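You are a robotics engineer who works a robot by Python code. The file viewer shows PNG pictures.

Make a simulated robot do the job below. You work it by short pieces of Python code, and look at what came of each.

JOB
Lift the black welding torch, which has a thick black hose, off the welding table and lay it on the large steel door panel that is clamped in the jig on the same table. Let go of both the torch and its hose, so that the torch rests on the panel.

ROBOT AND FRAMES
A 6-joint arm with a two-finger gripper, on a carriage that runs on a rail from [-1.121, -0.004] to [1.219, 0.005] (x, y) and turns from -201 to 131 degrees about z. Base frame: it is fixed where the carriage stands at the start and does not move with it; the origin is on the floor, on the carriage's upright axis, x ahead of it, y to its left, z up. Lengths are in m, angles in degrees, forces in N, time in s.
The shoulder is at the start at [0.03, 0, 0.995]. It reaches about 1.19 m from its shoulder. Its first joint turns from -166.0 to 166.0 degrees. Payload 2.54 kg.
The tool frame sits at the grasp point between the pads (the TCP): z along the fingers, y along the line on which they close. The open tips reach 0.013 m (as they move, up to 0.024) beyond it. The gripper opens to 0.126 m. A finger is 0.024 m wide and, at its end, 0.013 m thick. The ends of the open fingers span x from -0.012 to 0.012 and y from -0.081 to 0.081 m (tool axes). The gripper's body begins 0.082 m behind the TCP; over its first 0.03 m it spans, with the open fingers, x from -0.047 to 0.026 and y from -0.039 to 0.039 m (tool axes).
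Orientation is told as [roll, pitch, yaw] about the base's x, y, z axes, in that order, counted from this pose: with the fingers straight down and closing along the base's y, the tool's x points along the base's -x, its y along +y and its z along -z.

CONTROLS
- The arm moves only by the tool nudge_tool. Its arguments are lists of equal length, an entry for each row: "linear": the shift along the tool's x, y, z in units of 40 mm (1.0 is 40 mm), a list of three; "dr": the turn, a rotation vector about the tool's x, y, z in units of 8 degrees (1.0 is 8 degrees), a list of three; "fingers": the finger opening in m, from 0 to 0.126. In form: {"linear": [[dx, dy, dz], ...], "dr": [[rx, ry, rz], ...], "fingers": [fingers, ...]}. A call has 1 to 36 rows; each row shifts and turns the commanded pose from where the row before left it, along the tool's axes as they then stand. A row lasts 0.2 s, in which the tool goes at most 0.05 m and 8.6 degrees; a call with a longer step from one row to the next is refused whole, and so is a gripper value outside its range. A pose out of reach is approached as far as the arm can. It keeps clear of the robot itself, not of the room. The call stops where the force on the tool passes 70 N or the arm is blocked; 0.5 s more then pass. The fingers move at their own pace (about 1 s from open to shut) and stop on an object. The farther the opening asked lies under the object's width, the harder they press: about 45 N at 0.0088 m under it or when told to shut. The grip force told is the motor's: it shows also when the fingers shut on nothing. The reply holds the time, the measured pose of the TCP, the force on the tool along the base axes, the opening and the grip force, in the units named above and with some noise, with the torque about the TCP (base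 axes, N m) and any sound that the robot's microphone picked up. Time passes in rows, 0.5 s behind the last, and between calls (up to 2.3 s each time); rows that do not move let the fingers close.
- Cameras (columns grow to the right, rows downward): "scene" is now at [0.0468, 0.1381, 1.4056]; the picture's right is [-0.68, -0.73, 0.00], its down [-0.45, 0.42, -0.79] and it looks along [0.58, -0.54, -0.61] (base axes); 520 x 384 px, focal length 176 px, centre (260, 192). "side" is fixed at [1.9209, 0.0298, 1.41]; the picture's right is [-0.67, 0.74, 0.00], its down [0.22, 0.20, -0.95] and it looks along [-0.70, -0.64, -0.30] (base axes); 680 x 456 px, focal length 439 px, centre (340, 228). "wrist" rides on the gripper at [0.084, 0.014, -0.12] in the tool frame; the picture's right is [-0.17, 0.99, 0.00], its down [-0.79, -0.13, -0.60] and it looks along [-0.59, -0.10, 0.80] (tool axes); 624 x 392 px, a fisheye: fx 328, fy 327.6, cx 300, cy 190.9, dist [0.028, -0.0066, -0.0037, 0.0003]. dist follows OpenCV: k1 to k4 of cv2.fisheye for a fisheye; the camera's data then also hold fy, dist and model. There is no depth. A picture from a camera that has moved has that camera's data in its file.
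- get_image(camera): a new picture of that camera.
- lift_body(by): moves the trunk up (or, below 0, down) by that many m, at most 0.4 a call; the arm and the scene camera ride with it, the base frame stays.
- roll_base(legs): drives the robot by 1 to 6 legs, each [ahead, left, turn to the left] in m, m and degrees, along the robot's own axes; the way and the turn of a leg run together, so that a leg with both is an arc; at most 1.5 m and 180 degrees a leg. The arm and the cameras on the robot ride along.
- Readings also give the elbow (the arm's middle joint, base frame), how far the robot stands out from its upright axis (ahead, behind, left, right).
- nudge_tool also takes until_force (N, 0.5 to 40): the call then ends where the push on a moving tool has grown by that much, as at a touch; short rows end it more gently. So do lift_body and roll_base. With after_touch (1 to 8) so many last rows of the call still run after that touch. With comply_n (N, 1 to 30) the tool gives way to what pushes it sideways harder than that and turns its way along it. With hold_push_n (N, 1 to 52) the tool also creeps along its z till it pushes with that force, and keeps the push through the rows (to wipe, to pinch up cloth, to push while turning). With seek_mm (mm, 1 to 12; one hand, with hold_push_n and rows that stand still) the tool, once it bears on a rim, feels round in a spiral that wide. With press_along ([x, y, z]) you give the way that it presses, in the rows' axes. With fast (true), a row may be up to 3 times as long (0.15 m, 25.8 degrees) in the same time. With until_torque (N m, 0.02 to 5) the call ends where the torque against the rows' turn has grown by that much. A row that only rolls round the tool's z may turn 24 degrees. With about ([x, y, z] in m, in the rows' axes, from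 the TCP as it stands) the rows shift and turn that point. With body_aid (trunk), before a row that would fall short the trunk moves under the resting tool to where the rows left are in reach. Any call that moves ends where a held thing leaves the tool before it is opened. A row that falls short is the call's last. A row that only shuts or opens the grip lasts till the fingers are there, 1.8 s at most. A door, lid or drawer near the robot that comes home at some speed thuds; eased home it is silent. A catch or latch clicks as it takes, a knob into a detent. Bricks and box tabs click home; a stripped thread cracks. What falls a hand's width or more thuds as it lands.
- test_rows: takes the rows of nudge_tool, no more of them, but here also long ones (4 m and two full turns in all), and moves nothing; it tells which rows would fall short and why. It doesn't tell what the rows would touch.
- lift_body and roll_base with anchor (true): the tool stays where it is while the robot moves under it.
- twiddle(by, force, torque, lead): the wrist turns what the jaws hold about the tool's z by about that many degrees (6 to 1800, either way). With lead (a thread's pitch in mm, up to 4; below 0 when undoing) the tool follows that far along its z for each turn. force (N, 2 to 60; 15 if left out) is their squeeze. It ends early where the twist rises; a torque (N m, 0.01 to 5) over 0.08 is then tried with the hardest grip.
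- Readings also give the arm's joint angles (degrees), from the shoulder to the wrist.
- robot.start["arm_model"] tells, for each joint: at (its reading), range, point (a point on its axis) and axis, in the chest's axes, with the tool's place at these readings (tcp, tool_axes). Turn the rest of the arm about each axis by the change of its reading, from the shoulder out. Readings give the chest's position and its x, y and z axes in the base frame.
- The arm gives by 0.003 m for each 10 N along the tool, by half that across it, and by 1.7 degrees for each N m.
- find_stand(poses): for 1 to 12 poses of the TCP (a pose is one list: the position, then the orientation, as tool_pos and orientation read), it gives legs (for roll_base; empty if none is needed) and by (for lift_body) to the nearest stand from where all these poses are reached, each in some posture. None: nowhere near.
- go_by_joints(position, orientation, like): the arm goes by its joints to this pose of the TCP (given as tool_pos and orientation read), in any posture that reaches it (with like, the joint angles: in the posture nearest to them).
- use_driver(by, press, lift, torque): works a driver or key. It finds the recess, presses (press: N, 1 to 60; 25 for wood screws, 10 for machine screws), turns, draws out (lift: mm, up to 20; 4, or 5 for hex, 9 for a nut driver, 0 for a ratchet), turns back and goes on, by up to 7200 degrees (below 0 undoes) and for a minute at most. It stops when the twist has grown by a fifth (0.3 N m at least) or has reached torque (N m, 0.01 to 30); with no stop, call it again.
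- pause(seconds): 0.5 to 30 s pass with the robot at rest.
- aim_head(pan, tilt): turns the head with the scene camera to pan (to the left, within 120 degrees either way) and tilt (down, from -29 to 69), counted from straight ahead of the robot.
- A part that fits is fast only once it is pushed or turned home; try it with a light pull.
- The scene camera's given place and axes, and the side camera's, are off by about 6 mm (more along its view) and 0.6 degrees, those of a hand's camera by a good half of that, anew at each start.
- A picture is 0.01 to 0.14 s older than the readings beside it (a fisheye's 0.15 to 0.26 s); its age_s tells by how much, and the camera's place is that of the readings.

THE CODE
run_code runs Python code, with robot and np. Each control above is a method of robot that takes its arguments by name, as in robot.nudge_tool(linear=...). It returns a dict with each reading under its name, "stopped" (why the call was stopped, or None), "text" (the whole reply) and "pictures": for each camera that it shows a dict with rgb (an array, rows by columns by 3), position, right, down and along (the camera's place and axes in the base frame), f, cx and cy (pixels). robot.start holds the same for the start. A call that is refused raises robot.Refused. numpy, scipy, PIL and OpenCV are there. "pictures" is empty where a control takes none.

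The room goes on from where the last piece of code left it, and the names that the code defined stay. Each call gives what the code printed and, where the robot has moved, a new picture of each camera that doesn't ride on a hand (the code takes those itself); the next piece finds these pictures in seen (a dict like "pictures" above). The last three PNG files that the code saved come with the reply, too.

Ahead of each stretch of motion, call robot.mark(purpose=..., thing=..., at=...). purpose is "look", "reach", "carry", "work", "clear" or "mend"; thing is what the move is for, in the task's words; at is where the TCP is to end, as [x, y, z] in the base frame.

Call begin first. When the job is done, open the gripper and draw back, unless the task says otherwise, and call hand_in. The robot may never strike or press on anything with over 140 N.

Request:
begin()

```text
The code runs in /workdir/runs/start0.
clock: 0.0
tool_pos: [0.1019, -0.4772, 1.0824]
orientation: [-0.1, -0.1, 0.0]
ft_force: [0.1, -0.5, 0.0]
moment: [-0.01, 0.03, 0.0]
grip_width: 0.1249
grasp_force: 0.1
joint angles: [81.4, -1.5, 0.0, 107.4, 0.0, 90.0, -81.4]
elbow: [0.0274, 0.0133, 1.4413]
trunk travel left (down, up): [-0.215, 0.275]
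robot x, y, heading: [0.0, 0.0011, -0.0]
stands out: [1.45, 1.351, 0.302, 0.558]
chest position: [-0.0006, -0.0002, 0.9939]
chest axes: [[1.0, 0.0, 0.0], [0.0, 1.0, 0.0], [0.0, 0.0, 1.0]]
head pan, tilt: [-42.9, 37.8]
at 0 s; pictures: scene, side
```

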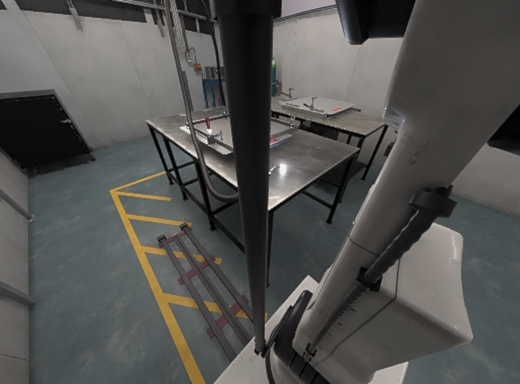

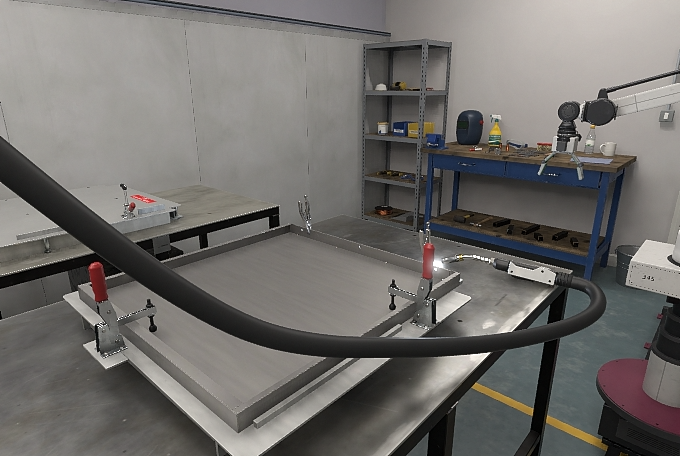

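```python
from PIL import Image
print(robot.start.keys())
print(robot.start['text'])
print(robot.start['arm_model'])
pics={}
for c in ['scene','side','wrist']:
    r=robot.get_image(camera=c)
    p=r['pictures'][c]
    pics[c]=p
    print(c,{k:v for k,v in p.items() if k!='rgb'})
    im=Image.fromarray(p['rgb'])
    im.resize((im.width*2,im.height*2),Image.LANCZOS).save(f'{c}0.png')
```

```text
dict_keys(['stopped', 'text', 'clock', 'tool_pos', 'orientation', 'ft_force', 'moment', 'grip_width', 'grasp_force', 'joint angles', 'elbow', 'trunk travel left (down, up)', 'robot x, y, heading', 'stands out', 'chest position', 'chest axes', 'head pan, tilt', 'pictures', 'arm_model'])
clock: 0.0
tool_pos: [0.1019, -0.4772, 1.0824]
orientation: [-0.1, -0.1, 0.0]
ft_force: [0.1, -0.5, 0.0]
moment: [-0.01, 0.03, 0.0]
grip_width: 0.1249
grasp_force: 0.1
joint angles: [81.4, -1.5, 0.0, 107.4, 0.0, 90.0, -81.4]
elbow: [0.0274, 0.0133, 1.4413]
trunk travel left (down, up): [-0.215, 0.275]
robot x, y, heading: [0.0, 0.0011, -0.0]
stands out: [1.45, 1.351, 0.302, 0.558]
chest position: [-0.0006, -0.0002, 0.9939]
chest axes: [[1.0, 0.0, 0.0], [0.0, 1.0, 0.0], [0.0, 0.0, 1.0]]
head pan, tilt: [-42.9, 37.8]
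{'at': [81.39, -1.48, 0.0, 107.37, -0.01, 90.0, -81.39], 'range': [[-164.0, 164.0], [-52.0, 84.0], [0.0, 0.0], [28.0, 167.0], [-164.0, 164.0], [-115.0, 115.0], [-172.0, 172.0]], 'point': [[0.03, 0.0, -0.178], [0.03, 0.0, 0.0], [0.0295, 0.0034, 0.1341], [0.0283, 0.0114, 0.4471], [0.0872, -0.3781, 0.3238], [0.1022, -0.477, 0.3238], [0.1022, -0.477, 0.2588]], 'axis': [[0.0, 0.0, -1.0], [0.0, 0.0, 0.0], [0.0, 0.0, 0.0], [0.0, 0.0, 0.0], [0.1497, -0.9887, 0.0], [0.9887, 0.1497, -0.0001], [-0.0001, -0.0001, -1.0]], 'slides': [False, False, False, False, False, False, False], 'tcp': [0.1022, -0.477, 0.0881], 'tool_axes': [[-1.0, 0.0, 0.0001], [0.0, 1.0, -0.0001], [-0.0001, -0.0001, -1.0]]}
scene {'position': array([0.0468, 0.1381, 1.4056]), 'right': array([-0.6801, -0.7331,  0.    ]), 'down': array([-0.4489,  0.4164, -0.7906]), 'along': array([ 0.5796, -0.5377, -0.6123]), 'f': 175.8, 'cx': 260.0, 'cy': 192.0, 'age_s': 0.108}
side {'position': array([1.9209, 0.0298, 1.41  ]), 'right': array([-0.6732,  0.7395,  0.    ]), 'down': array([ 0.2246,  0.2045, -0.9527]), 'along': array([-0.7045, -0.6414, -0.3038]), 'f': 438.6, 'cx': 340.0, 'cy': 228.0, 'age_s': 0.119}
wrist {'position': array([ 0.0169, -0.4636,  1.2015]), 'right': array([ 0.1658,  0.9862, -0.0014]), 'down': array([ 0.7918, -0.1322,  0.5964]), 'along': array([ 0.5879, -0.1001, -0.8028]), 'f': 328.0, 'cx': 300.0, 'cy': 190.9, 'fy': 327.6, 'dist': array([ 0.028 , -0.0066, -0.0037,  0.0003]), 'model': 'fisheye', 'age_s': 0.2}
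at 0 s; pictures: scene0.png, side0.png, wrist0.png
```

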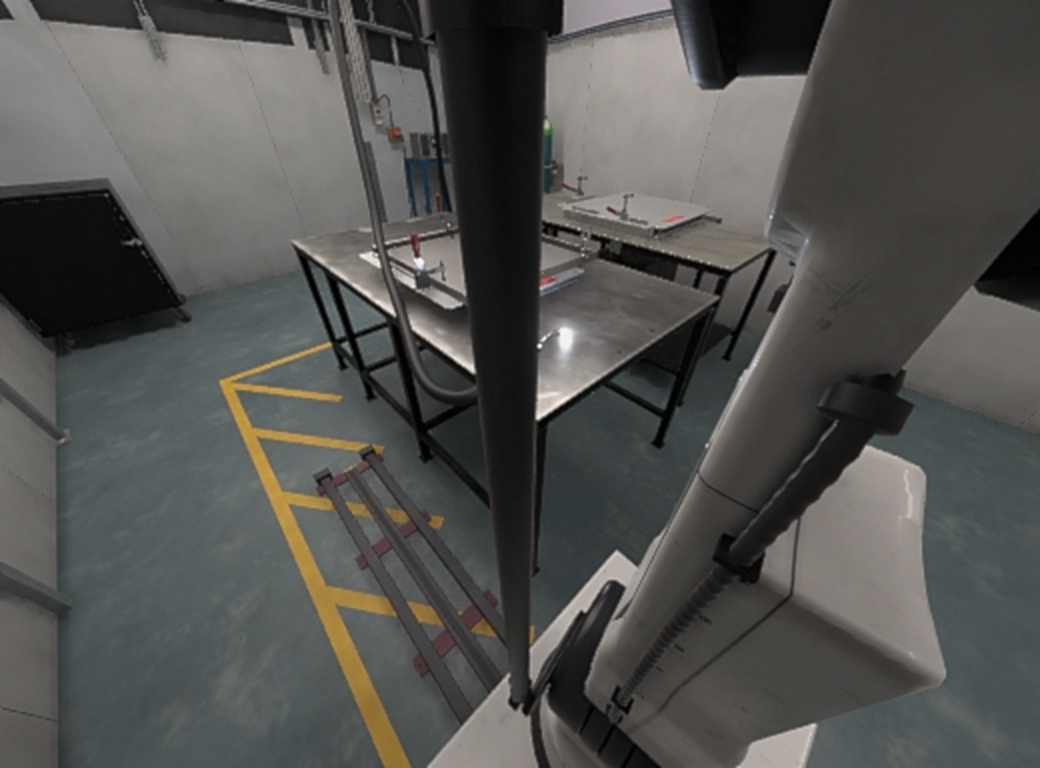

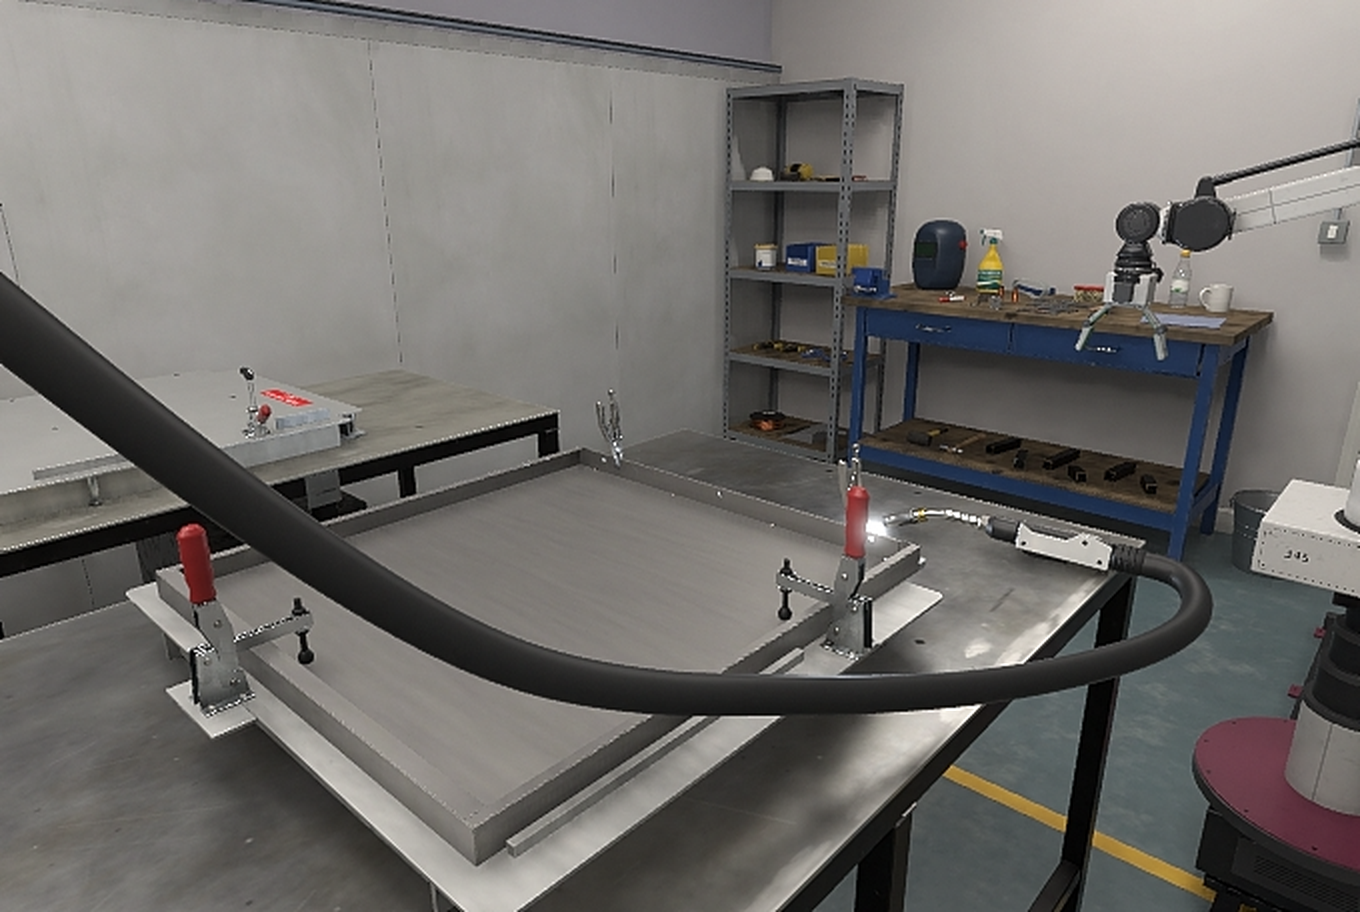

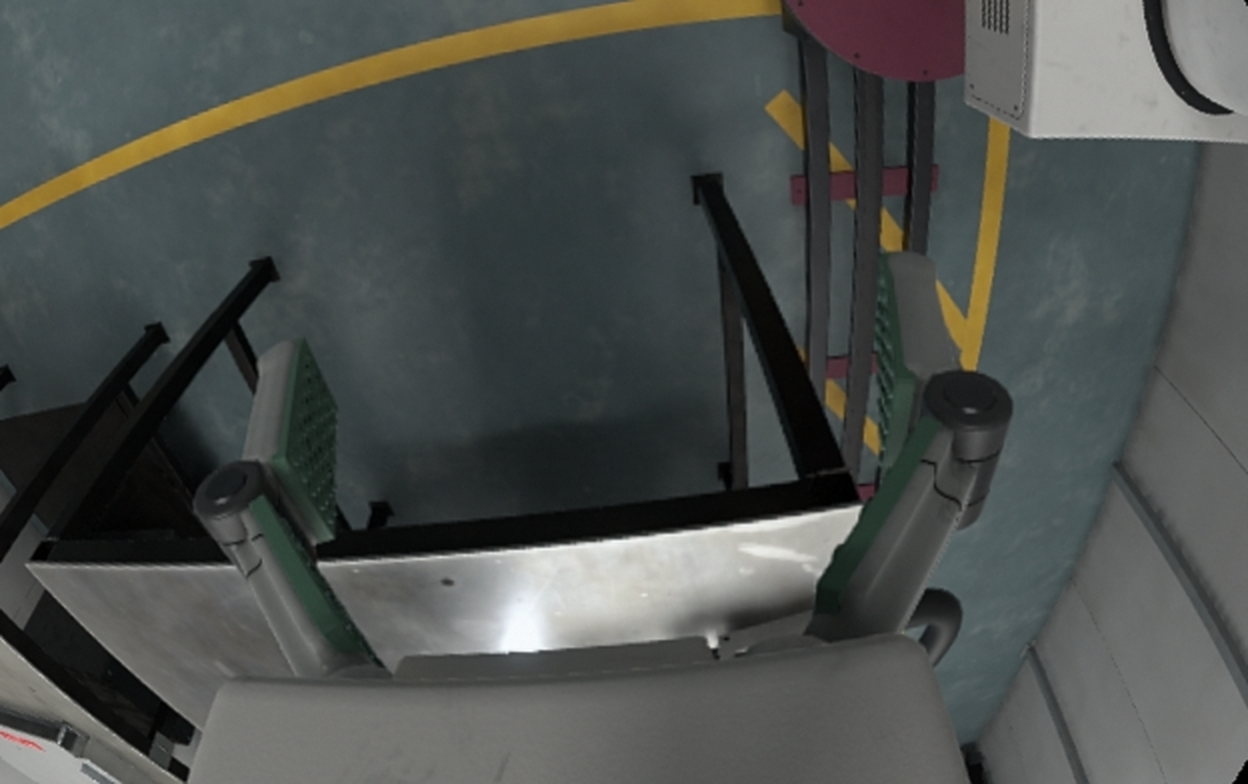

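```python
import cv2
def ray(p,u,v):
    if p.get('model')=='fisheye':
        K=np.array([[p['f'],0,p['cx']],[0,p['fy'],p['cy']],[0,0,1]])
        x,y=cv2.fisheye.undistortPoints(np.array([[[u,v]]],float),K,np.array(p['dist']))[0,0]
    else:
        x=(u-p['cx'])/p['f'];y=(v-p['cy'])/p['f']
    d=np.array(p['along'])+x*np.array(p['right'])+y*np.array(p['down'])
    return np.array(p['position']),d/np.linalg.norm(d)
def onz(p,u,v,z):
    o,d=ray(p,u,v);return o+d*(z-o[2])/d[2]
def tri(*obs):
    A=np.zeros((3,3));b=np.zeros(3);R=[]
    for p,u,v in obs:
        o,d=ray(p,u,v);M=np.eye(3)-np.outer(d,d);A+=M;b+=M@o;R.append((o,M))
    X=np.linalg.solve(A,b)
    return X.round(4),[round(float(np.linalg.norm(M@(X-o))),4) for o,M in R]
def proj(p,X):
    d=np.array(X)-p['position'];x,y,z=d@p['right'],d@p['down'],d@p['along']
    if p.get('model')=='fisheye':
        r=np.hypot(x,y);th=np.arctan2(r,z);k=p['dist']
        td=th*(1+k[0]*th**2+k[1]*th**4+k[2]*th**6+k[3]*th**8)
        return np.array([p['cx']+p['f']*td*x/r,p['cy']+p['fy']*td*y/r])
    return np.array([p['cx']+p['f']*x/z,p['cy']+p['f']*y/z])
from PIL import ImageDraw
def crop(p,box,s,name,grid=20,gamma=1.0):
    rgb=p['rgb'] if isinstance(p,dict) else p
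    rgb=(255*(rgb/255.)**gamma).astype(np.uint8)
    im=Image.fromarray(rgb).crop(box)
    im=im.resize((im.width*s,im.height*s),Image.BICUBIC)
    d=ImageDraw.Draw(im)
    if grid:
        for x in range((box[0]//grid+1)*grid,box[2],grid):
            X=(x-box[0]+.5)*s; d.line([(X,0),(X,8)],fill=(255,255,0)); d.text((X+2,8),str(x),fill=(255,255,0))
        for y in range((box[1]//grid+1)*grid,box[3],grid):
            Y=(y-box[1]+.5)*s; d.line([(0,Y),(8,Y)],fill=(255,255,0)); d.text((10,Y-4),str(y),fill=(255,255,0))
    im.save(name)
def avg(c,n=6):
    ps=[robot.get_image(camera=c)['pictures'][c] for _ in range(n)]
    p=dict(ps[-1]);p['rgb']=np.mean([q['rgb'] for q in ps],0).astype(np.uint8);return p
S0=avg('side');C0=avg('scene');W0=avg('wrist')
crop(S0,(400,210,620,350),6,'a.png')
crop(C0,(130,80,390,230),5,'b.png')
print('near corner',tri((S0,572,271),(C0,269,210.5),(W0,431,252.5)))
print('far corner',tri((S0,343,215.5),(C0,359.5,148.5),(W0,13.5,282)))
```

```text
near corner (array([ 0.45  , -0.3   ,  0.8412]), [0.0067, 0.006, 0.0088])
far corner (array([ 0.4527, -1.2907,  0.8436]), [0.0027, 0.0077, 0.008])
at 0 s; pictures: a.png, b.png
```

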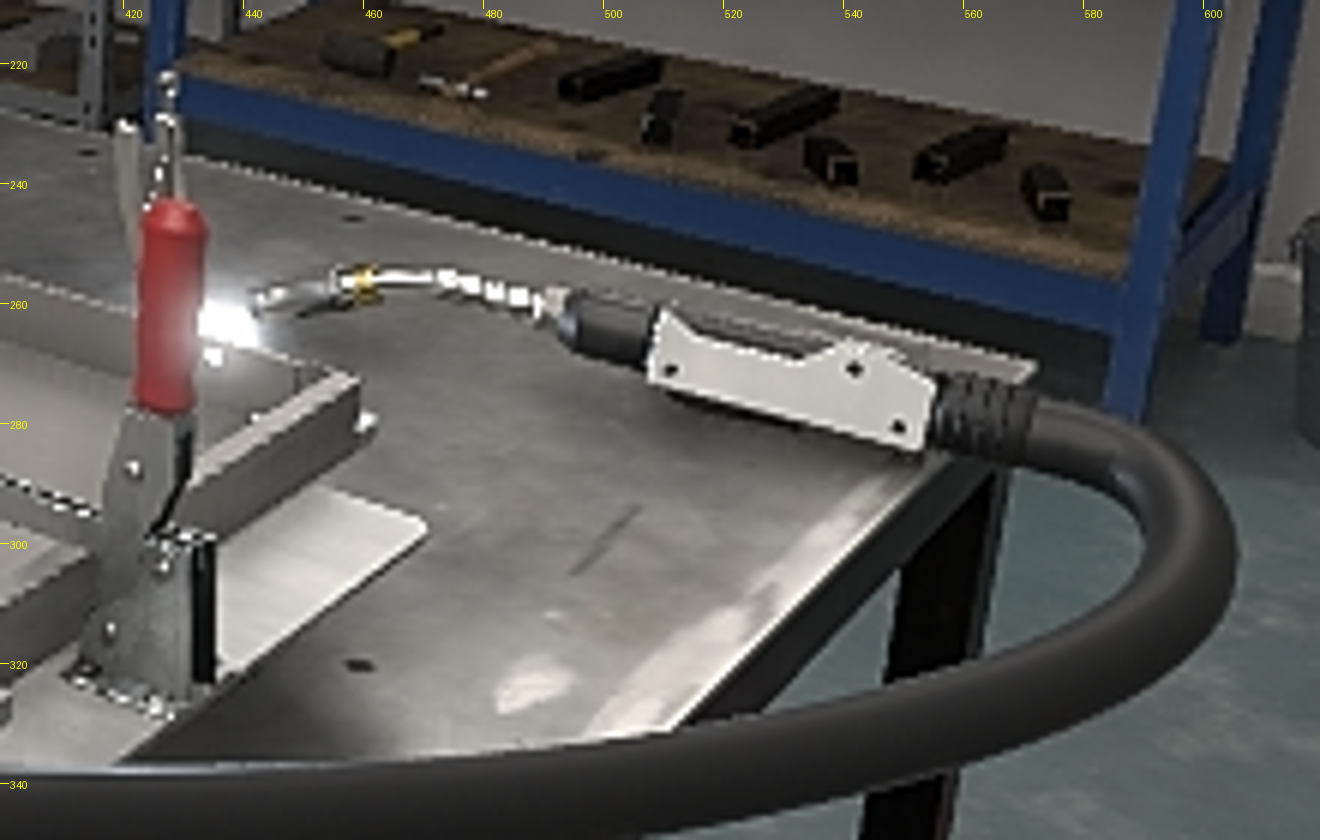

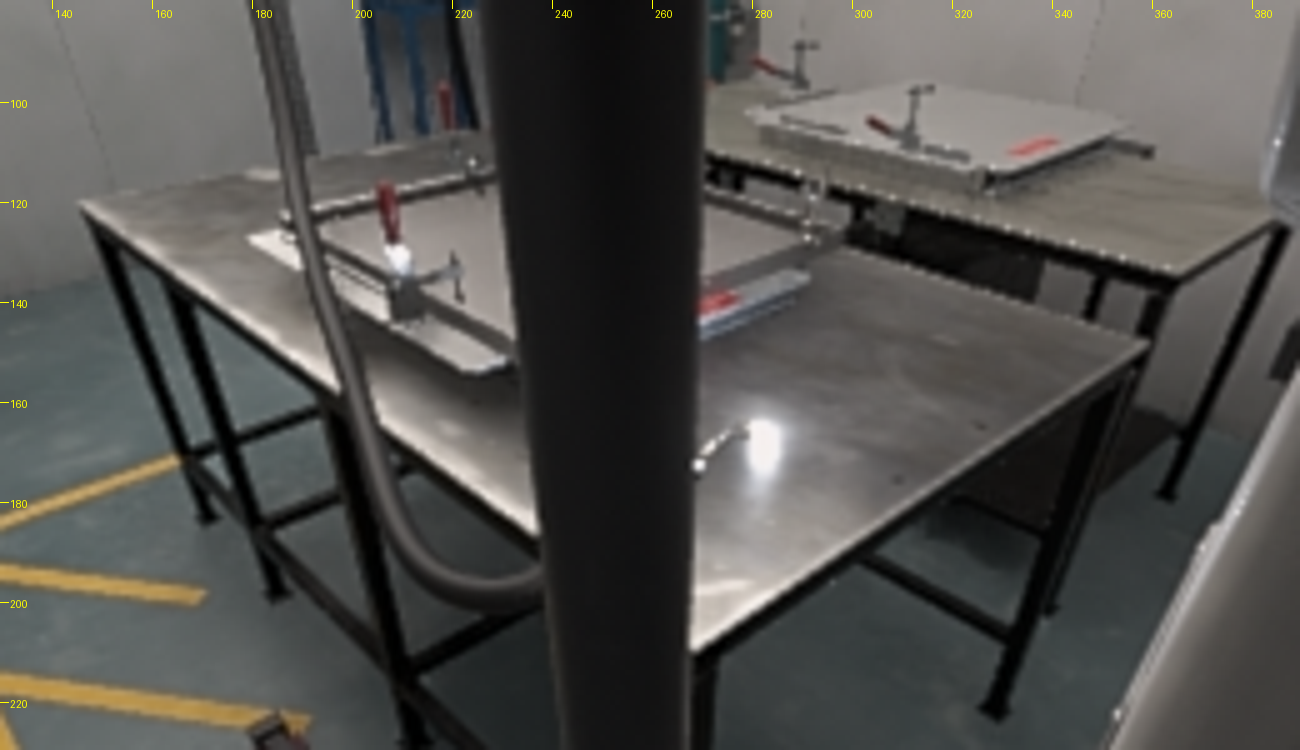

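```python
crop(S0,(40,180,480,456),3,'a.png')
crop(C0,(140,0,300,215),5,'b.png',gamma=0.7)
crop(W0,(220,240,520,392),4,'c.png',gamma=0.7)
print('clamp1 top',tri((S0,428.5,243),(C0,206.5,116.5)))
print('clamp2 top',tri((S0,95,262),(C0,218,96)))
print('clamp1 spindle foot',tri((S0,392,309),(C0,221.5,139)))
print('clamp1 spindle top',tri((S0,393,280),(C0,220.5,130)))
print('jig plate corner near',tri((S0,470,296.5),(C0,223.5,154)))
print('panel far corner top',tri((S0,291,224.5),(C0,296,124.5)))
print('panel corner (+x,+y) top',tri((S0,237,414),(C0,186,123)))
print('glow',tri((S0,437,263),(C0,282,167)))
print('neck',tri((S0,487,259),(C0,269,173)))
for n,(u,v) in dict(hfront=(494,263),hrear=(556,278),boot=(570,280)).items():
    print(n,onz(S0,u,v,0.865).round(3))
for n,(u,v) in dict(pf=(508,273),pr=(553,284)).items():
    print(n,onz(S0,u,v,0.843).round(3))
```

```text
clamp1 top (array([ 1.151 , -0.4185,  1.0985]), [0.0005, 0.0005])
clamp2 top (array([ 1.6648, -0.8268,  1.1044]), [0.0056, 0.0056])
clamp1 spindle foot (array([ 1.1569, -0.5042,  0.921 ]), [0.0055, 0.0055])
clamp1 spindle top (array([ 1.1523, -0.5057,  0.9899]), [0.0022, 0.0022])
jig plate corner near (array([ 0.9658, -0.3977,  0.911 ]), [0.0021, 0.0021])
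panel far corner top (array([ 0.9409, -1.0979,  0.9526]), [0.0027, 0.0027])
panel corner (+x,+y) top (array([ 1.6232, -0.4531,  0.946 ]), [0.0038, 0.0038])
glow (array([ 0.6826, -0.6504,  0.8416]), [0.0067, 0.0067])
neck (array([ 0.6435, -0.493 ,  0.8834]), [0.0106, 0.0106])
hfront [ 0.597 -0.495  0.865]
hrear [ 0.586 -0.306  0.865]
boot [ 0.573 -0.27   0.865]
pf [ 0.595 -0.446  0.843]
pr [ 0.584 -0.312  0.843]
at 0 s; pictures: a.png, b.png, c.png
```

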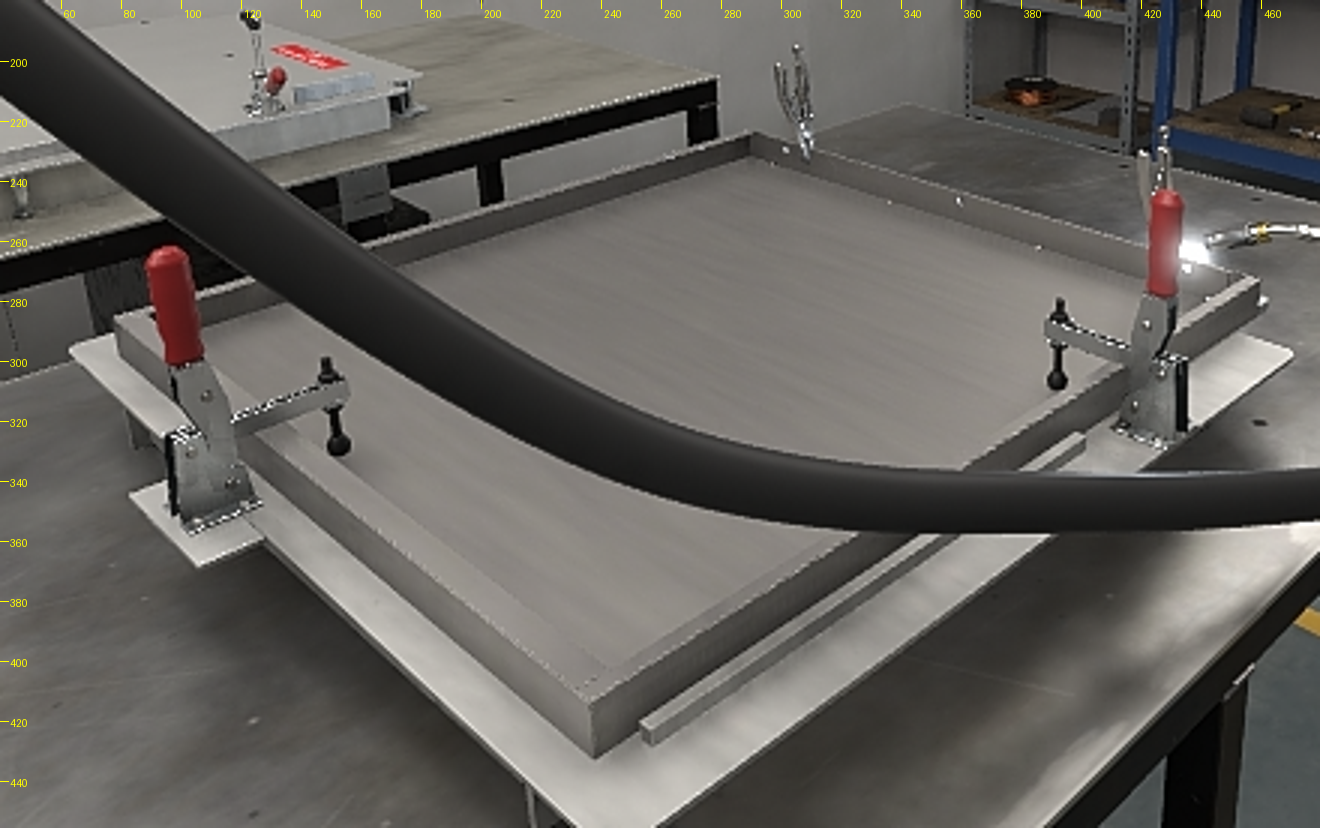

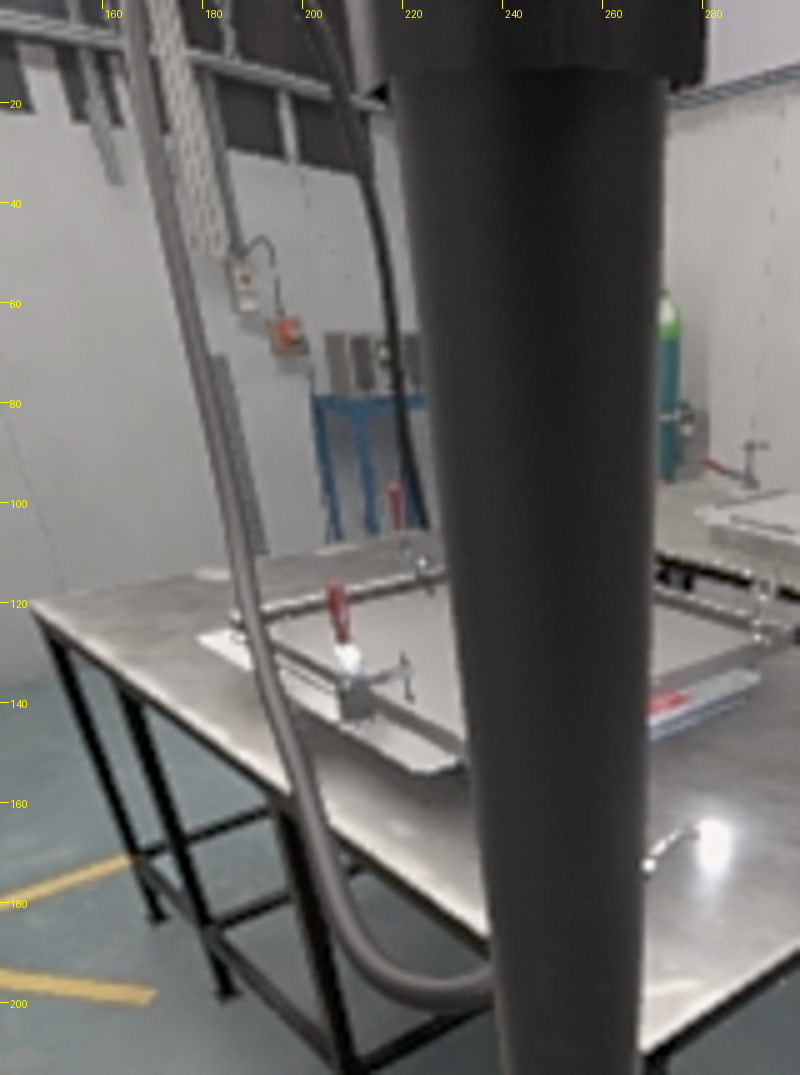

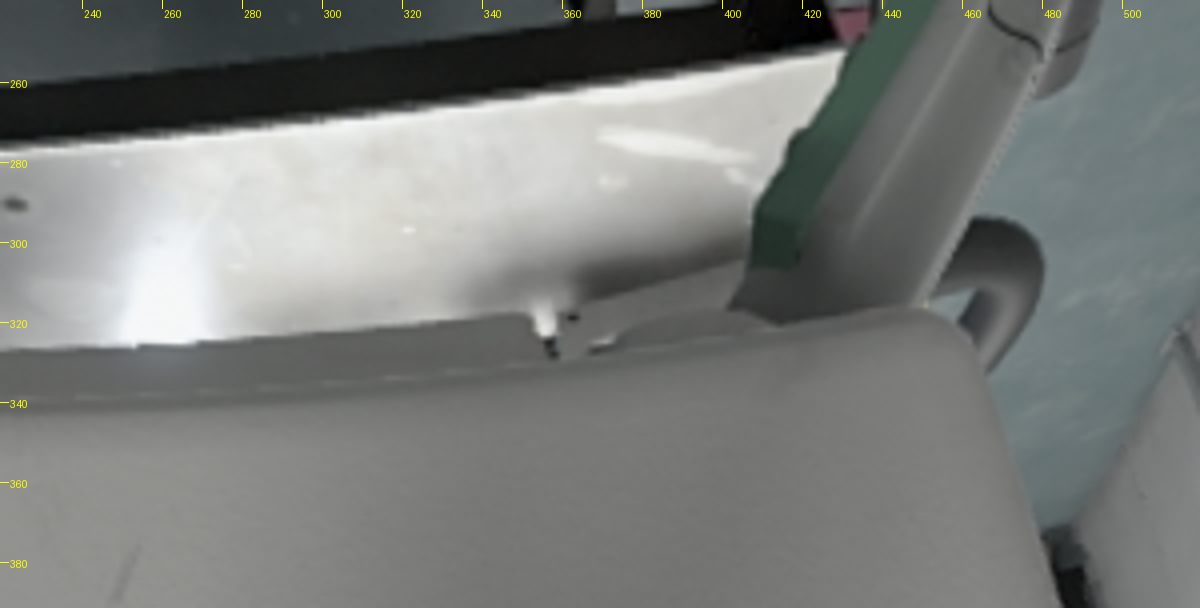

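```python
from scipy.interpolate import splprep, splev
def dens(P,n=400):
    P=np.array(P,float);t,_=splprep(P.T,s=0,k=min(3,len(P)-1));return np.array(splev(np.linspace(0,1,n),t)).T
sp=[(570,281),(585,286),(596,295),(598,305),(590,317),(570,326),(540,333),(500,340),(450,345),(400,347),(350,347),(300,342),(250,328),(200,303),(150,271),(100,236),(50,198),(0,158)]
cp=dens([(238,195),(228,198),(218,196),(210,188),(205,176),(202,163),(198,150),(193,130),(187,100),(181,70),(174,40),(166,0)])
for u,v in sp:
    best=min(((tri((S0,u,v),(C0,a,b)),a,b) for a,b in cp),key=lambda t:t[0][1][0])
    print((u,v),best[0],round(best[1]),round(best[2]))
for n,(u,v,z) in dict(c1=(459,272,.948),c2=(291,224.5,.948),c3=(78,285,.948),c4=(237,414,.948),f2=(290,233,.915),vg1=(308,231,.94),vg2=(428,262,.94)).items():
    print(n,onz(S0,u,v,z).round(3))
print(tri((S0,305,195),(C0,292.5,114)))
```

```text
(570, 281) (array([ 0.8729, -0.203 ,  0.9839]), [0.0, 0.0]) 200 158
(585, 286) (array([ 0.6071, -0.2216,  0.8725]), [0.0003, 0.0003]) 236 196
(596, 295) (array([ 0.7711, -0.1634,  0.9241]), [0.0001, 0.0001]) 206 178
(598, 305) (array([ 0.6775, -0.1699,  0.858 ]), [0.0001, 0.0001]) 219 196
(590, 317) (array([ 0.7353, -0.1735,  0.8449]), [0.0005, 0.0005]) 214 193
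(570, 326) (array([ 0.8374, -0.1937,  0.8542]), [0.0001, 0.0001]) 207 182
(540, 333) (array([ 0.7369, -0.2856,  0.7524]), [0.0001, 0.0001]) 233 197
(500, 340) (array([ 1.0553, -0.2796,  0.8793]), [0.0004, 0.0004]) 201 159
(450, 345) (array([ 1.1947, -0.3288,  0.9122]), [0.0004, 0.0004]) 197 146
(400, 347) (array([ 1.3075, -0.3741,  0.9408]), [0.0005, 0.0005]) 194 136
(350, 347) (array([ 1.4069, -0.4145,  0.9719]), [0.0007, 0.0007]) 192 127
(300, 342) (array([ 1.492 , -0.4511,  1.0056]), [0.0, 0.0]) 191 119
(250, 328) (array([ 1.566 , -0.484 ,  1.0503]), [0.0009, 0.0009]) 189 111
(200, 303) (array([ 1.6305, -0.5127,  1.1102]), [0.0006, 0.0006]) 187 101
(150, 271) (array([ 1.6851, -0.5383,  1.1706]), [0.0002, 0.0002]) 185 92
(100, 236) (array([ 1.7329, -0.5604,  1.2282]), [0.0001, 0.0001]) 184 83
(50, 198) (array([ 1.7746, -0.5794,  1.2829]), [0.0001, 0.0001]) 182 75
(0, 158) (array([ 1.8114, -0.5952,  1.3338]), [0.0002, 0.0002]) 180 67
c1 [ 0.921 -0.456  0.948]
c2 [ 0.937 -1.102  0.948]
c3 [ 1.626 -1.112  0.948]
c4 [ 1.626 -0.446  0.948]
f2 [ 0.937 -1.108  0.915]
vg1 [ 0.931 -1.021  0.94 ]
vg2 [ 0.898 -0.564  0.94 ]
(array([ 0.9323, -1.0278,  1.0586]), [0.008, 0.008])
at 0 s; pictures: none, as the robot has not moved
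```

```python
print('trunk corner',tri((S0,631,259),(C0,309,275),(W0,515,68)))
for P in ([[0.6,-0.38,0.86,0,0,-85],[0.6,-0.38,1.16,0,0,-85]],[[1.05,-0.78,0.935,0,0,-85],[1.05,-0.78,1.1,0,0,-85]],[[1.08,-0.8,0.935,0,0,-75],[1.08,-0.8,1.12,0,0,-75]],[[1.28,-0.78,0.935,0,0,-85],[1.28,-0.78,1.15,0,0,-85]]):
    print(robot.find_stand(poses=P)['text'])
```

```text
trunk corner (array([ 0.1471, -0.1879,  0.8226]), [0.0085, 0.006, 0.0098])
legs: []
by: 0.1
legs: [[0.8961, 0.0036, 0.0]]
by: 0.2
legs: [[0.9711, 0.0039, 0.0]]
by: 0.2
legs: [[1.1211, 0.0045, 0.0]]
by: 0.2
at 0 s; pictures: scene, side
```

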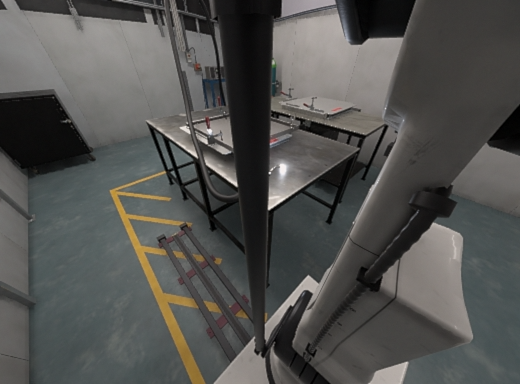

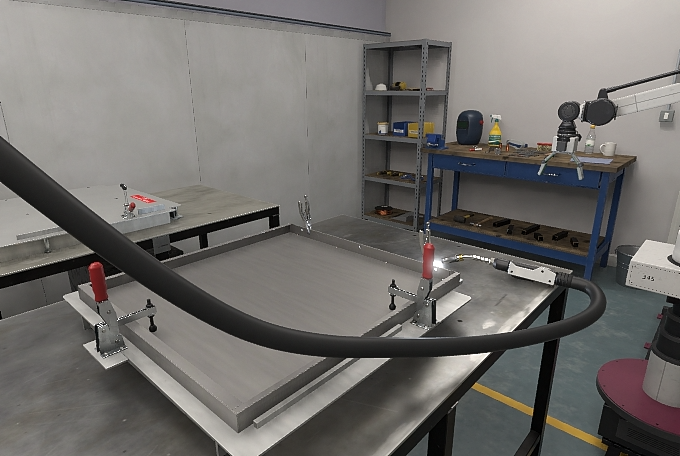

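```python
from scipy.spatial.transform import Rotation as Rot, Slerp
R0=np.diag([-1.,1,-1])
def Rof(o): return Rot.from_euler('xyz',o,degrees=True).as_matrix()@R0
def rows_from(poses,fing):
    lin=[];dr=[]
    for (p0,Ra),(p1,Rb) in zip(poses[:-1],poses[1:]):
        lin.append((Ra.T@(np.array(p1)-np.array(p0))/0.04).tolist())
        dr.append((np.degrees(Rot.from_matrix(Ra.T@Rb).as_rotvec())/8).tolist())
    if np.isscalar(fing): fing=[fing]*len(lin)
    return dict(linear=lin,dr=dr,fingers=[float(f) for f in fing])
st=robot.start
cur=(np.array(st['tool_pos']),Rof(st['orientation']))
r=robot.test_rows(**rows_from([cur,([0.03,-0.9,0.935],Rof([0,0,-85]))],0.125))
print(r)
r=robot.test_rows(**rows_from([cur,([0.03,-0.7,0.935],Rof([0,0,-85]))],0.125))
print(r)
```

```text
{'stopped': None, 'text': 'every row is in reach', 'every row is in reach': '', 'pictures': {}}
{'stopped': None, 'text': 'every row is in reach', 'every row is in reach': '', 'pictures': {}}
at 0 s; pictures: scene, side
```

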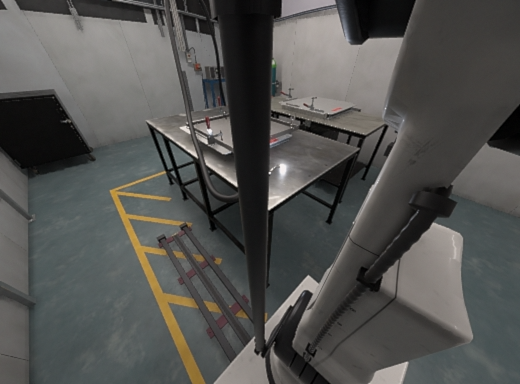

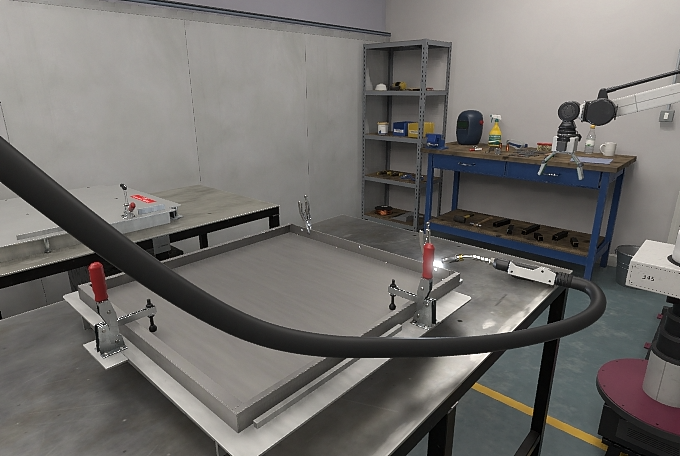

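```python
for z in [0.76,0.86,0.935,1.0,1.05,1.1,1.15,1.2,1.25]:
    lo,hi=0.5,1.1
    for i in range(6):
        m=(lo+hi)/2
        r=robot.test_rows(**rows_from([cur,([0.03+m*0.5,-m*0.866,z],Rof([0,0,-85]))],0.125))
        if 'every row' in r['text']: lo=m
        else: hi=m; t=r['text']
    print(z,round(lo,3))
print(t)
```

```text
0.76 0.959
0.86 0.95
0.935 0.941
1.0 0.922
1.05 0.903
1.1 0.884
1.15 0.866
1.2 0.838
1.25 0.809
would fall short: row 1 (row 1: the arm is stretched; short by 0.012 m and 2.0 degrees; the last pose is in reach with the trunk moved by 0.15 m; with body_aid the robot looks for a place from which the rows are in reach)
at 0 s; pictures: scene, side
```

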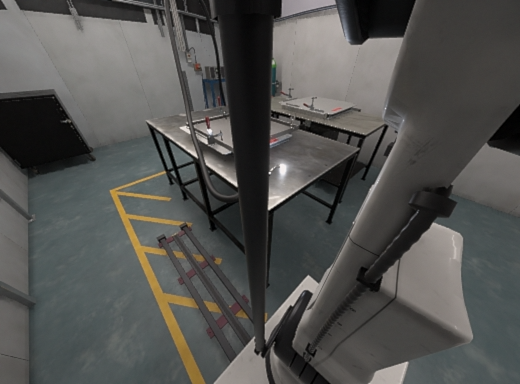

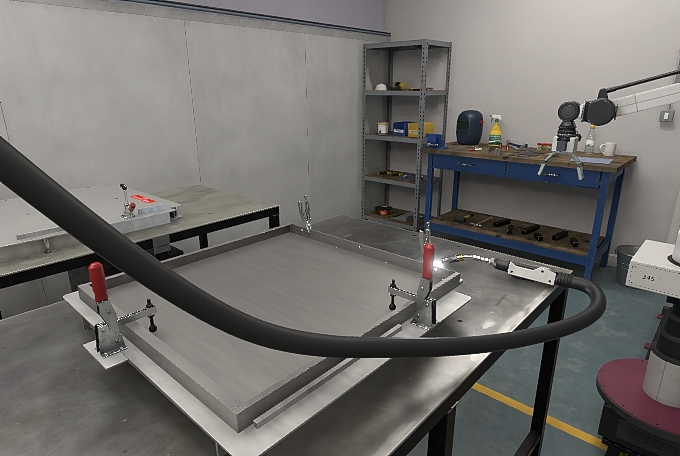

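```python
from scipy.interpolate import PchipInterpolator, CubicSpline
last=dict(robot.start)
def upd(r,show=True):
    global last
    if 'tool_pos' in r: last=r
    if show: print(r['text'])
    return r
def pose(): return np.array(last['tool_pos']),Rof(last['orientation'])
def plan(wps,ori,n,start=None,ease=True):
    p0,Ra=start or pose()
    P=np.array([p0]+[np.array(w,float) for w in wps])
    s=np.r_[0,np.cumsum(np.linalg.norm(np.diff(P,axis=0),axis=1))];s/=s[-1]
    f=PchipInterpolator(s,P)
    Rb=Ra if ori is None else Rof(ori)
    sl=Slerp([0,1],Rot.from_matrix([Ra,Rb]))
    v=np.array([min(1,(i+.7)/3,(n-i-.3)/3) if ease else 1 for i in range(n)]);t=np.r_[0,np.cumsum(v)];t/=t[-1]
    return [(f(x),sl(x).as_matrix()) for x in t]
robot.mark(purpose='reach',thing='black welding torch',at=[0.595,-0.38,0.99])
upd(robot.roll_base(legs=[[0.2,0,0]]))
ps=plan([[0.595,-0.38,0.99]],[0,0,-86],14)
rows=rows_from(ps,np.linspace(0.125,0.10,14))
print(robot.test_rows(**rows)['text'])
upd(robot.nudge_tool(**rows))
W1=avg('wrist');S1=avg('side');C1=avg('scene')
crop(W1,(0,0,624,392),2,'a.png',gamma=0.8)
```

```text
clock: 1.8
tool_pos: [0.3007, -0.4755, 1.0827]
orientation: [-0.1, -0.1, 0.0]
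ft_force: [-0.1, 0.2, 0.0]
moment: [-0.04, 0.01, -0.03]
grip_width: 0.1249
grasp_force: 0.1
joint angles: [81.4, -1.5, 0.0, 107.4, 0.0, 90.0, -81.4]
elbow: [0.2259, 0.0131, 1.4431]
trunk travel left (down, up): [-0.215, 0.275]
robot x, y, heading: [0.2002, 0.0025, 0.2]
stands out: [1.251, 1.55, 0.302, 0.558]
chest position: [0.1988, 0.0011, 0.9946]
chest axes: [[1.0, 0.0, 0.0], [0.0, 1.0, -0.0001], [0.0, 0.0001, 1.0]]
head pan, tilt: [-42.9, 37.8]
every row is in reach
clock: 5.5
tool_pos: [0.5969, -0.3797, 0.9905]
orientation: [-0.1, 0.1, -86.1]
ft_force: [-0.6, 0.6, 0.2]
moment: [0.03, 0.02, 0.01]
grip_width: 0.0978
grasp_force: 0.1
joint angles: [46.0, 9.5, 0.0, 120.6, -0.1, 90.2, 40.0]
elbow: [0.279, -0.0539, 1.4345]
joints allow a turn about the tool's z of: [130.0, -210.0]
trunk travel left (down, up): [-0.215, 0.275]
robot x, y, heading: [0.2003, 0.0021, -0.1]
stands out: [1.251, 1.55, 0.302, 0.434]
chest position: [0.2001, 0.002, 0.9951]
chest axes: [[1.0, 0.0, 0.0], [0.0, 1.0, 0.0], [0.0, 0.0, 1.0]]
head pan, tilt: [-42.9, 37.8]
at 5 s; pictures: scene, side, a.png
```

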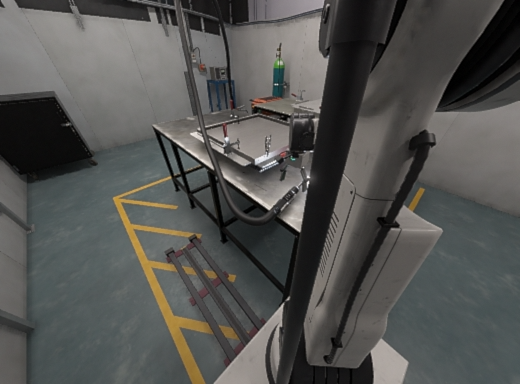

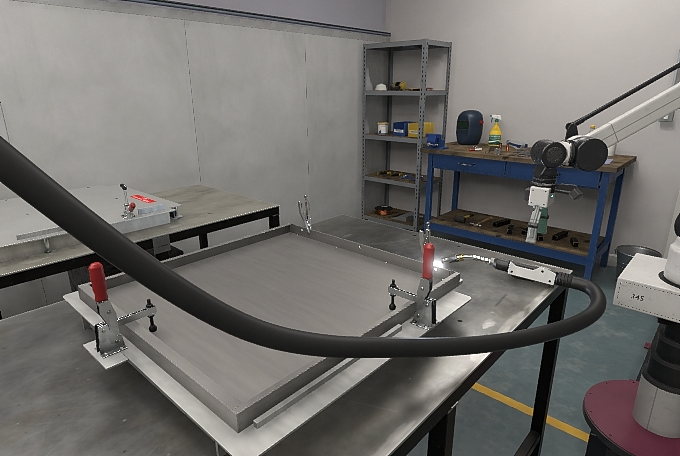

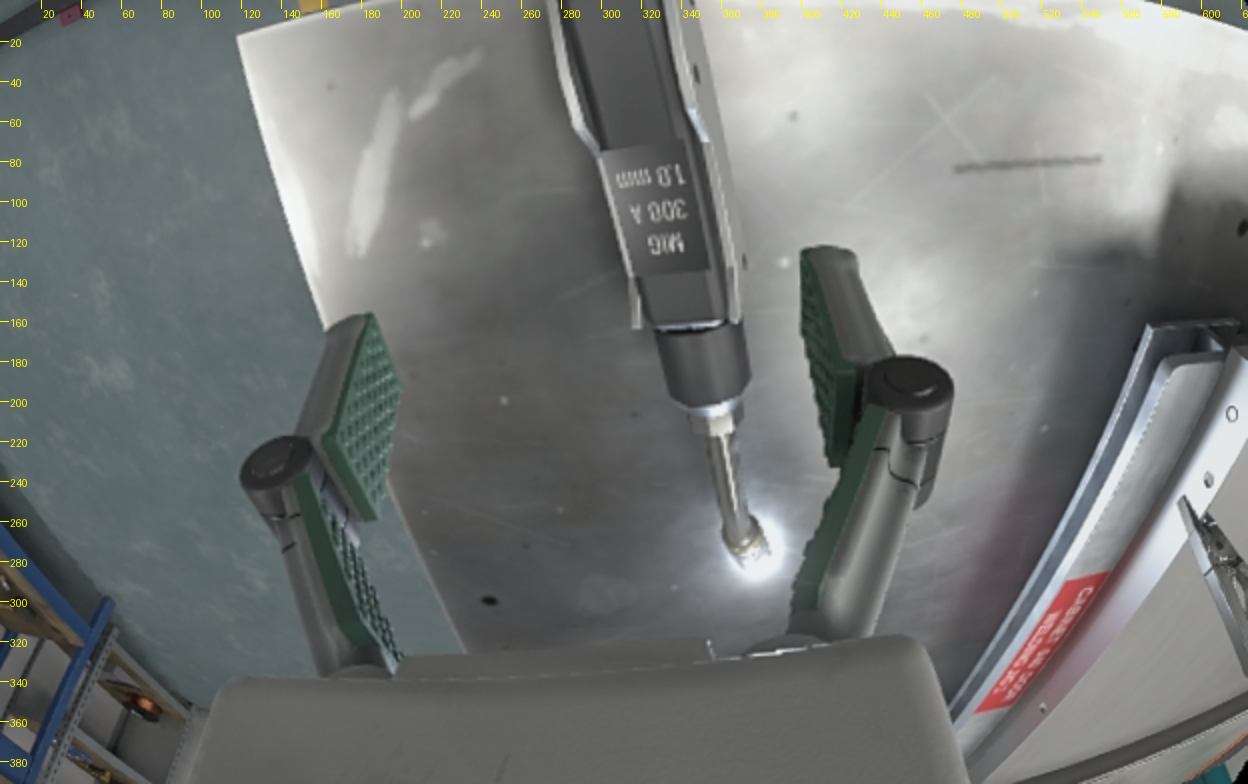

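```python
crop(W1,(250,0,410,300),4,'a.png',gamma=0.8)
crop(S1,(480,240,590,300),12,'b.png',grid=10,gamma=0.8)
crop(C1,(180,110,330,235),8,'c.png',grid=10,gamma=0.8)
print('front screw',tri((S1,511,271),(W1,371.5,130)))
print('top screw',tri((S1,542,271),(W1,347.5,37)))
print('nut',tri((S1,491,260),(W1,356,211)))
print('brass',tri((S1,460,256.5),(W1,370,265)))
print('corner',tri((S1,572,270),(W1,118,17.5)))
print('plate front top',tri((S1,510,260.5),(W1,368,160)))
```

```text
front screw (array([ 0.6478, -0.4172,  0.8741]), [0.0018, 0.0018])
top screw (array([ 0.6283, -0.336 ,  0.8927]), [0.0002, 0.0002])
nut (array([ 0.6333, -0.4898,  0.8867]), [0.0012, 0.0012])
brass (array([ 0.6524, -0.5853,  0.8758]), [0.0044, 0.0044])
corner (array([ 0.4518, -0.2971,  0.8513]), [0.0008, 0.0008])
plate front top (array([ 0.6399, -0.4271,  0.9036]), [0.0018, 0.0018])
at 5 s; pictures: a.png, b.png, c.png
```

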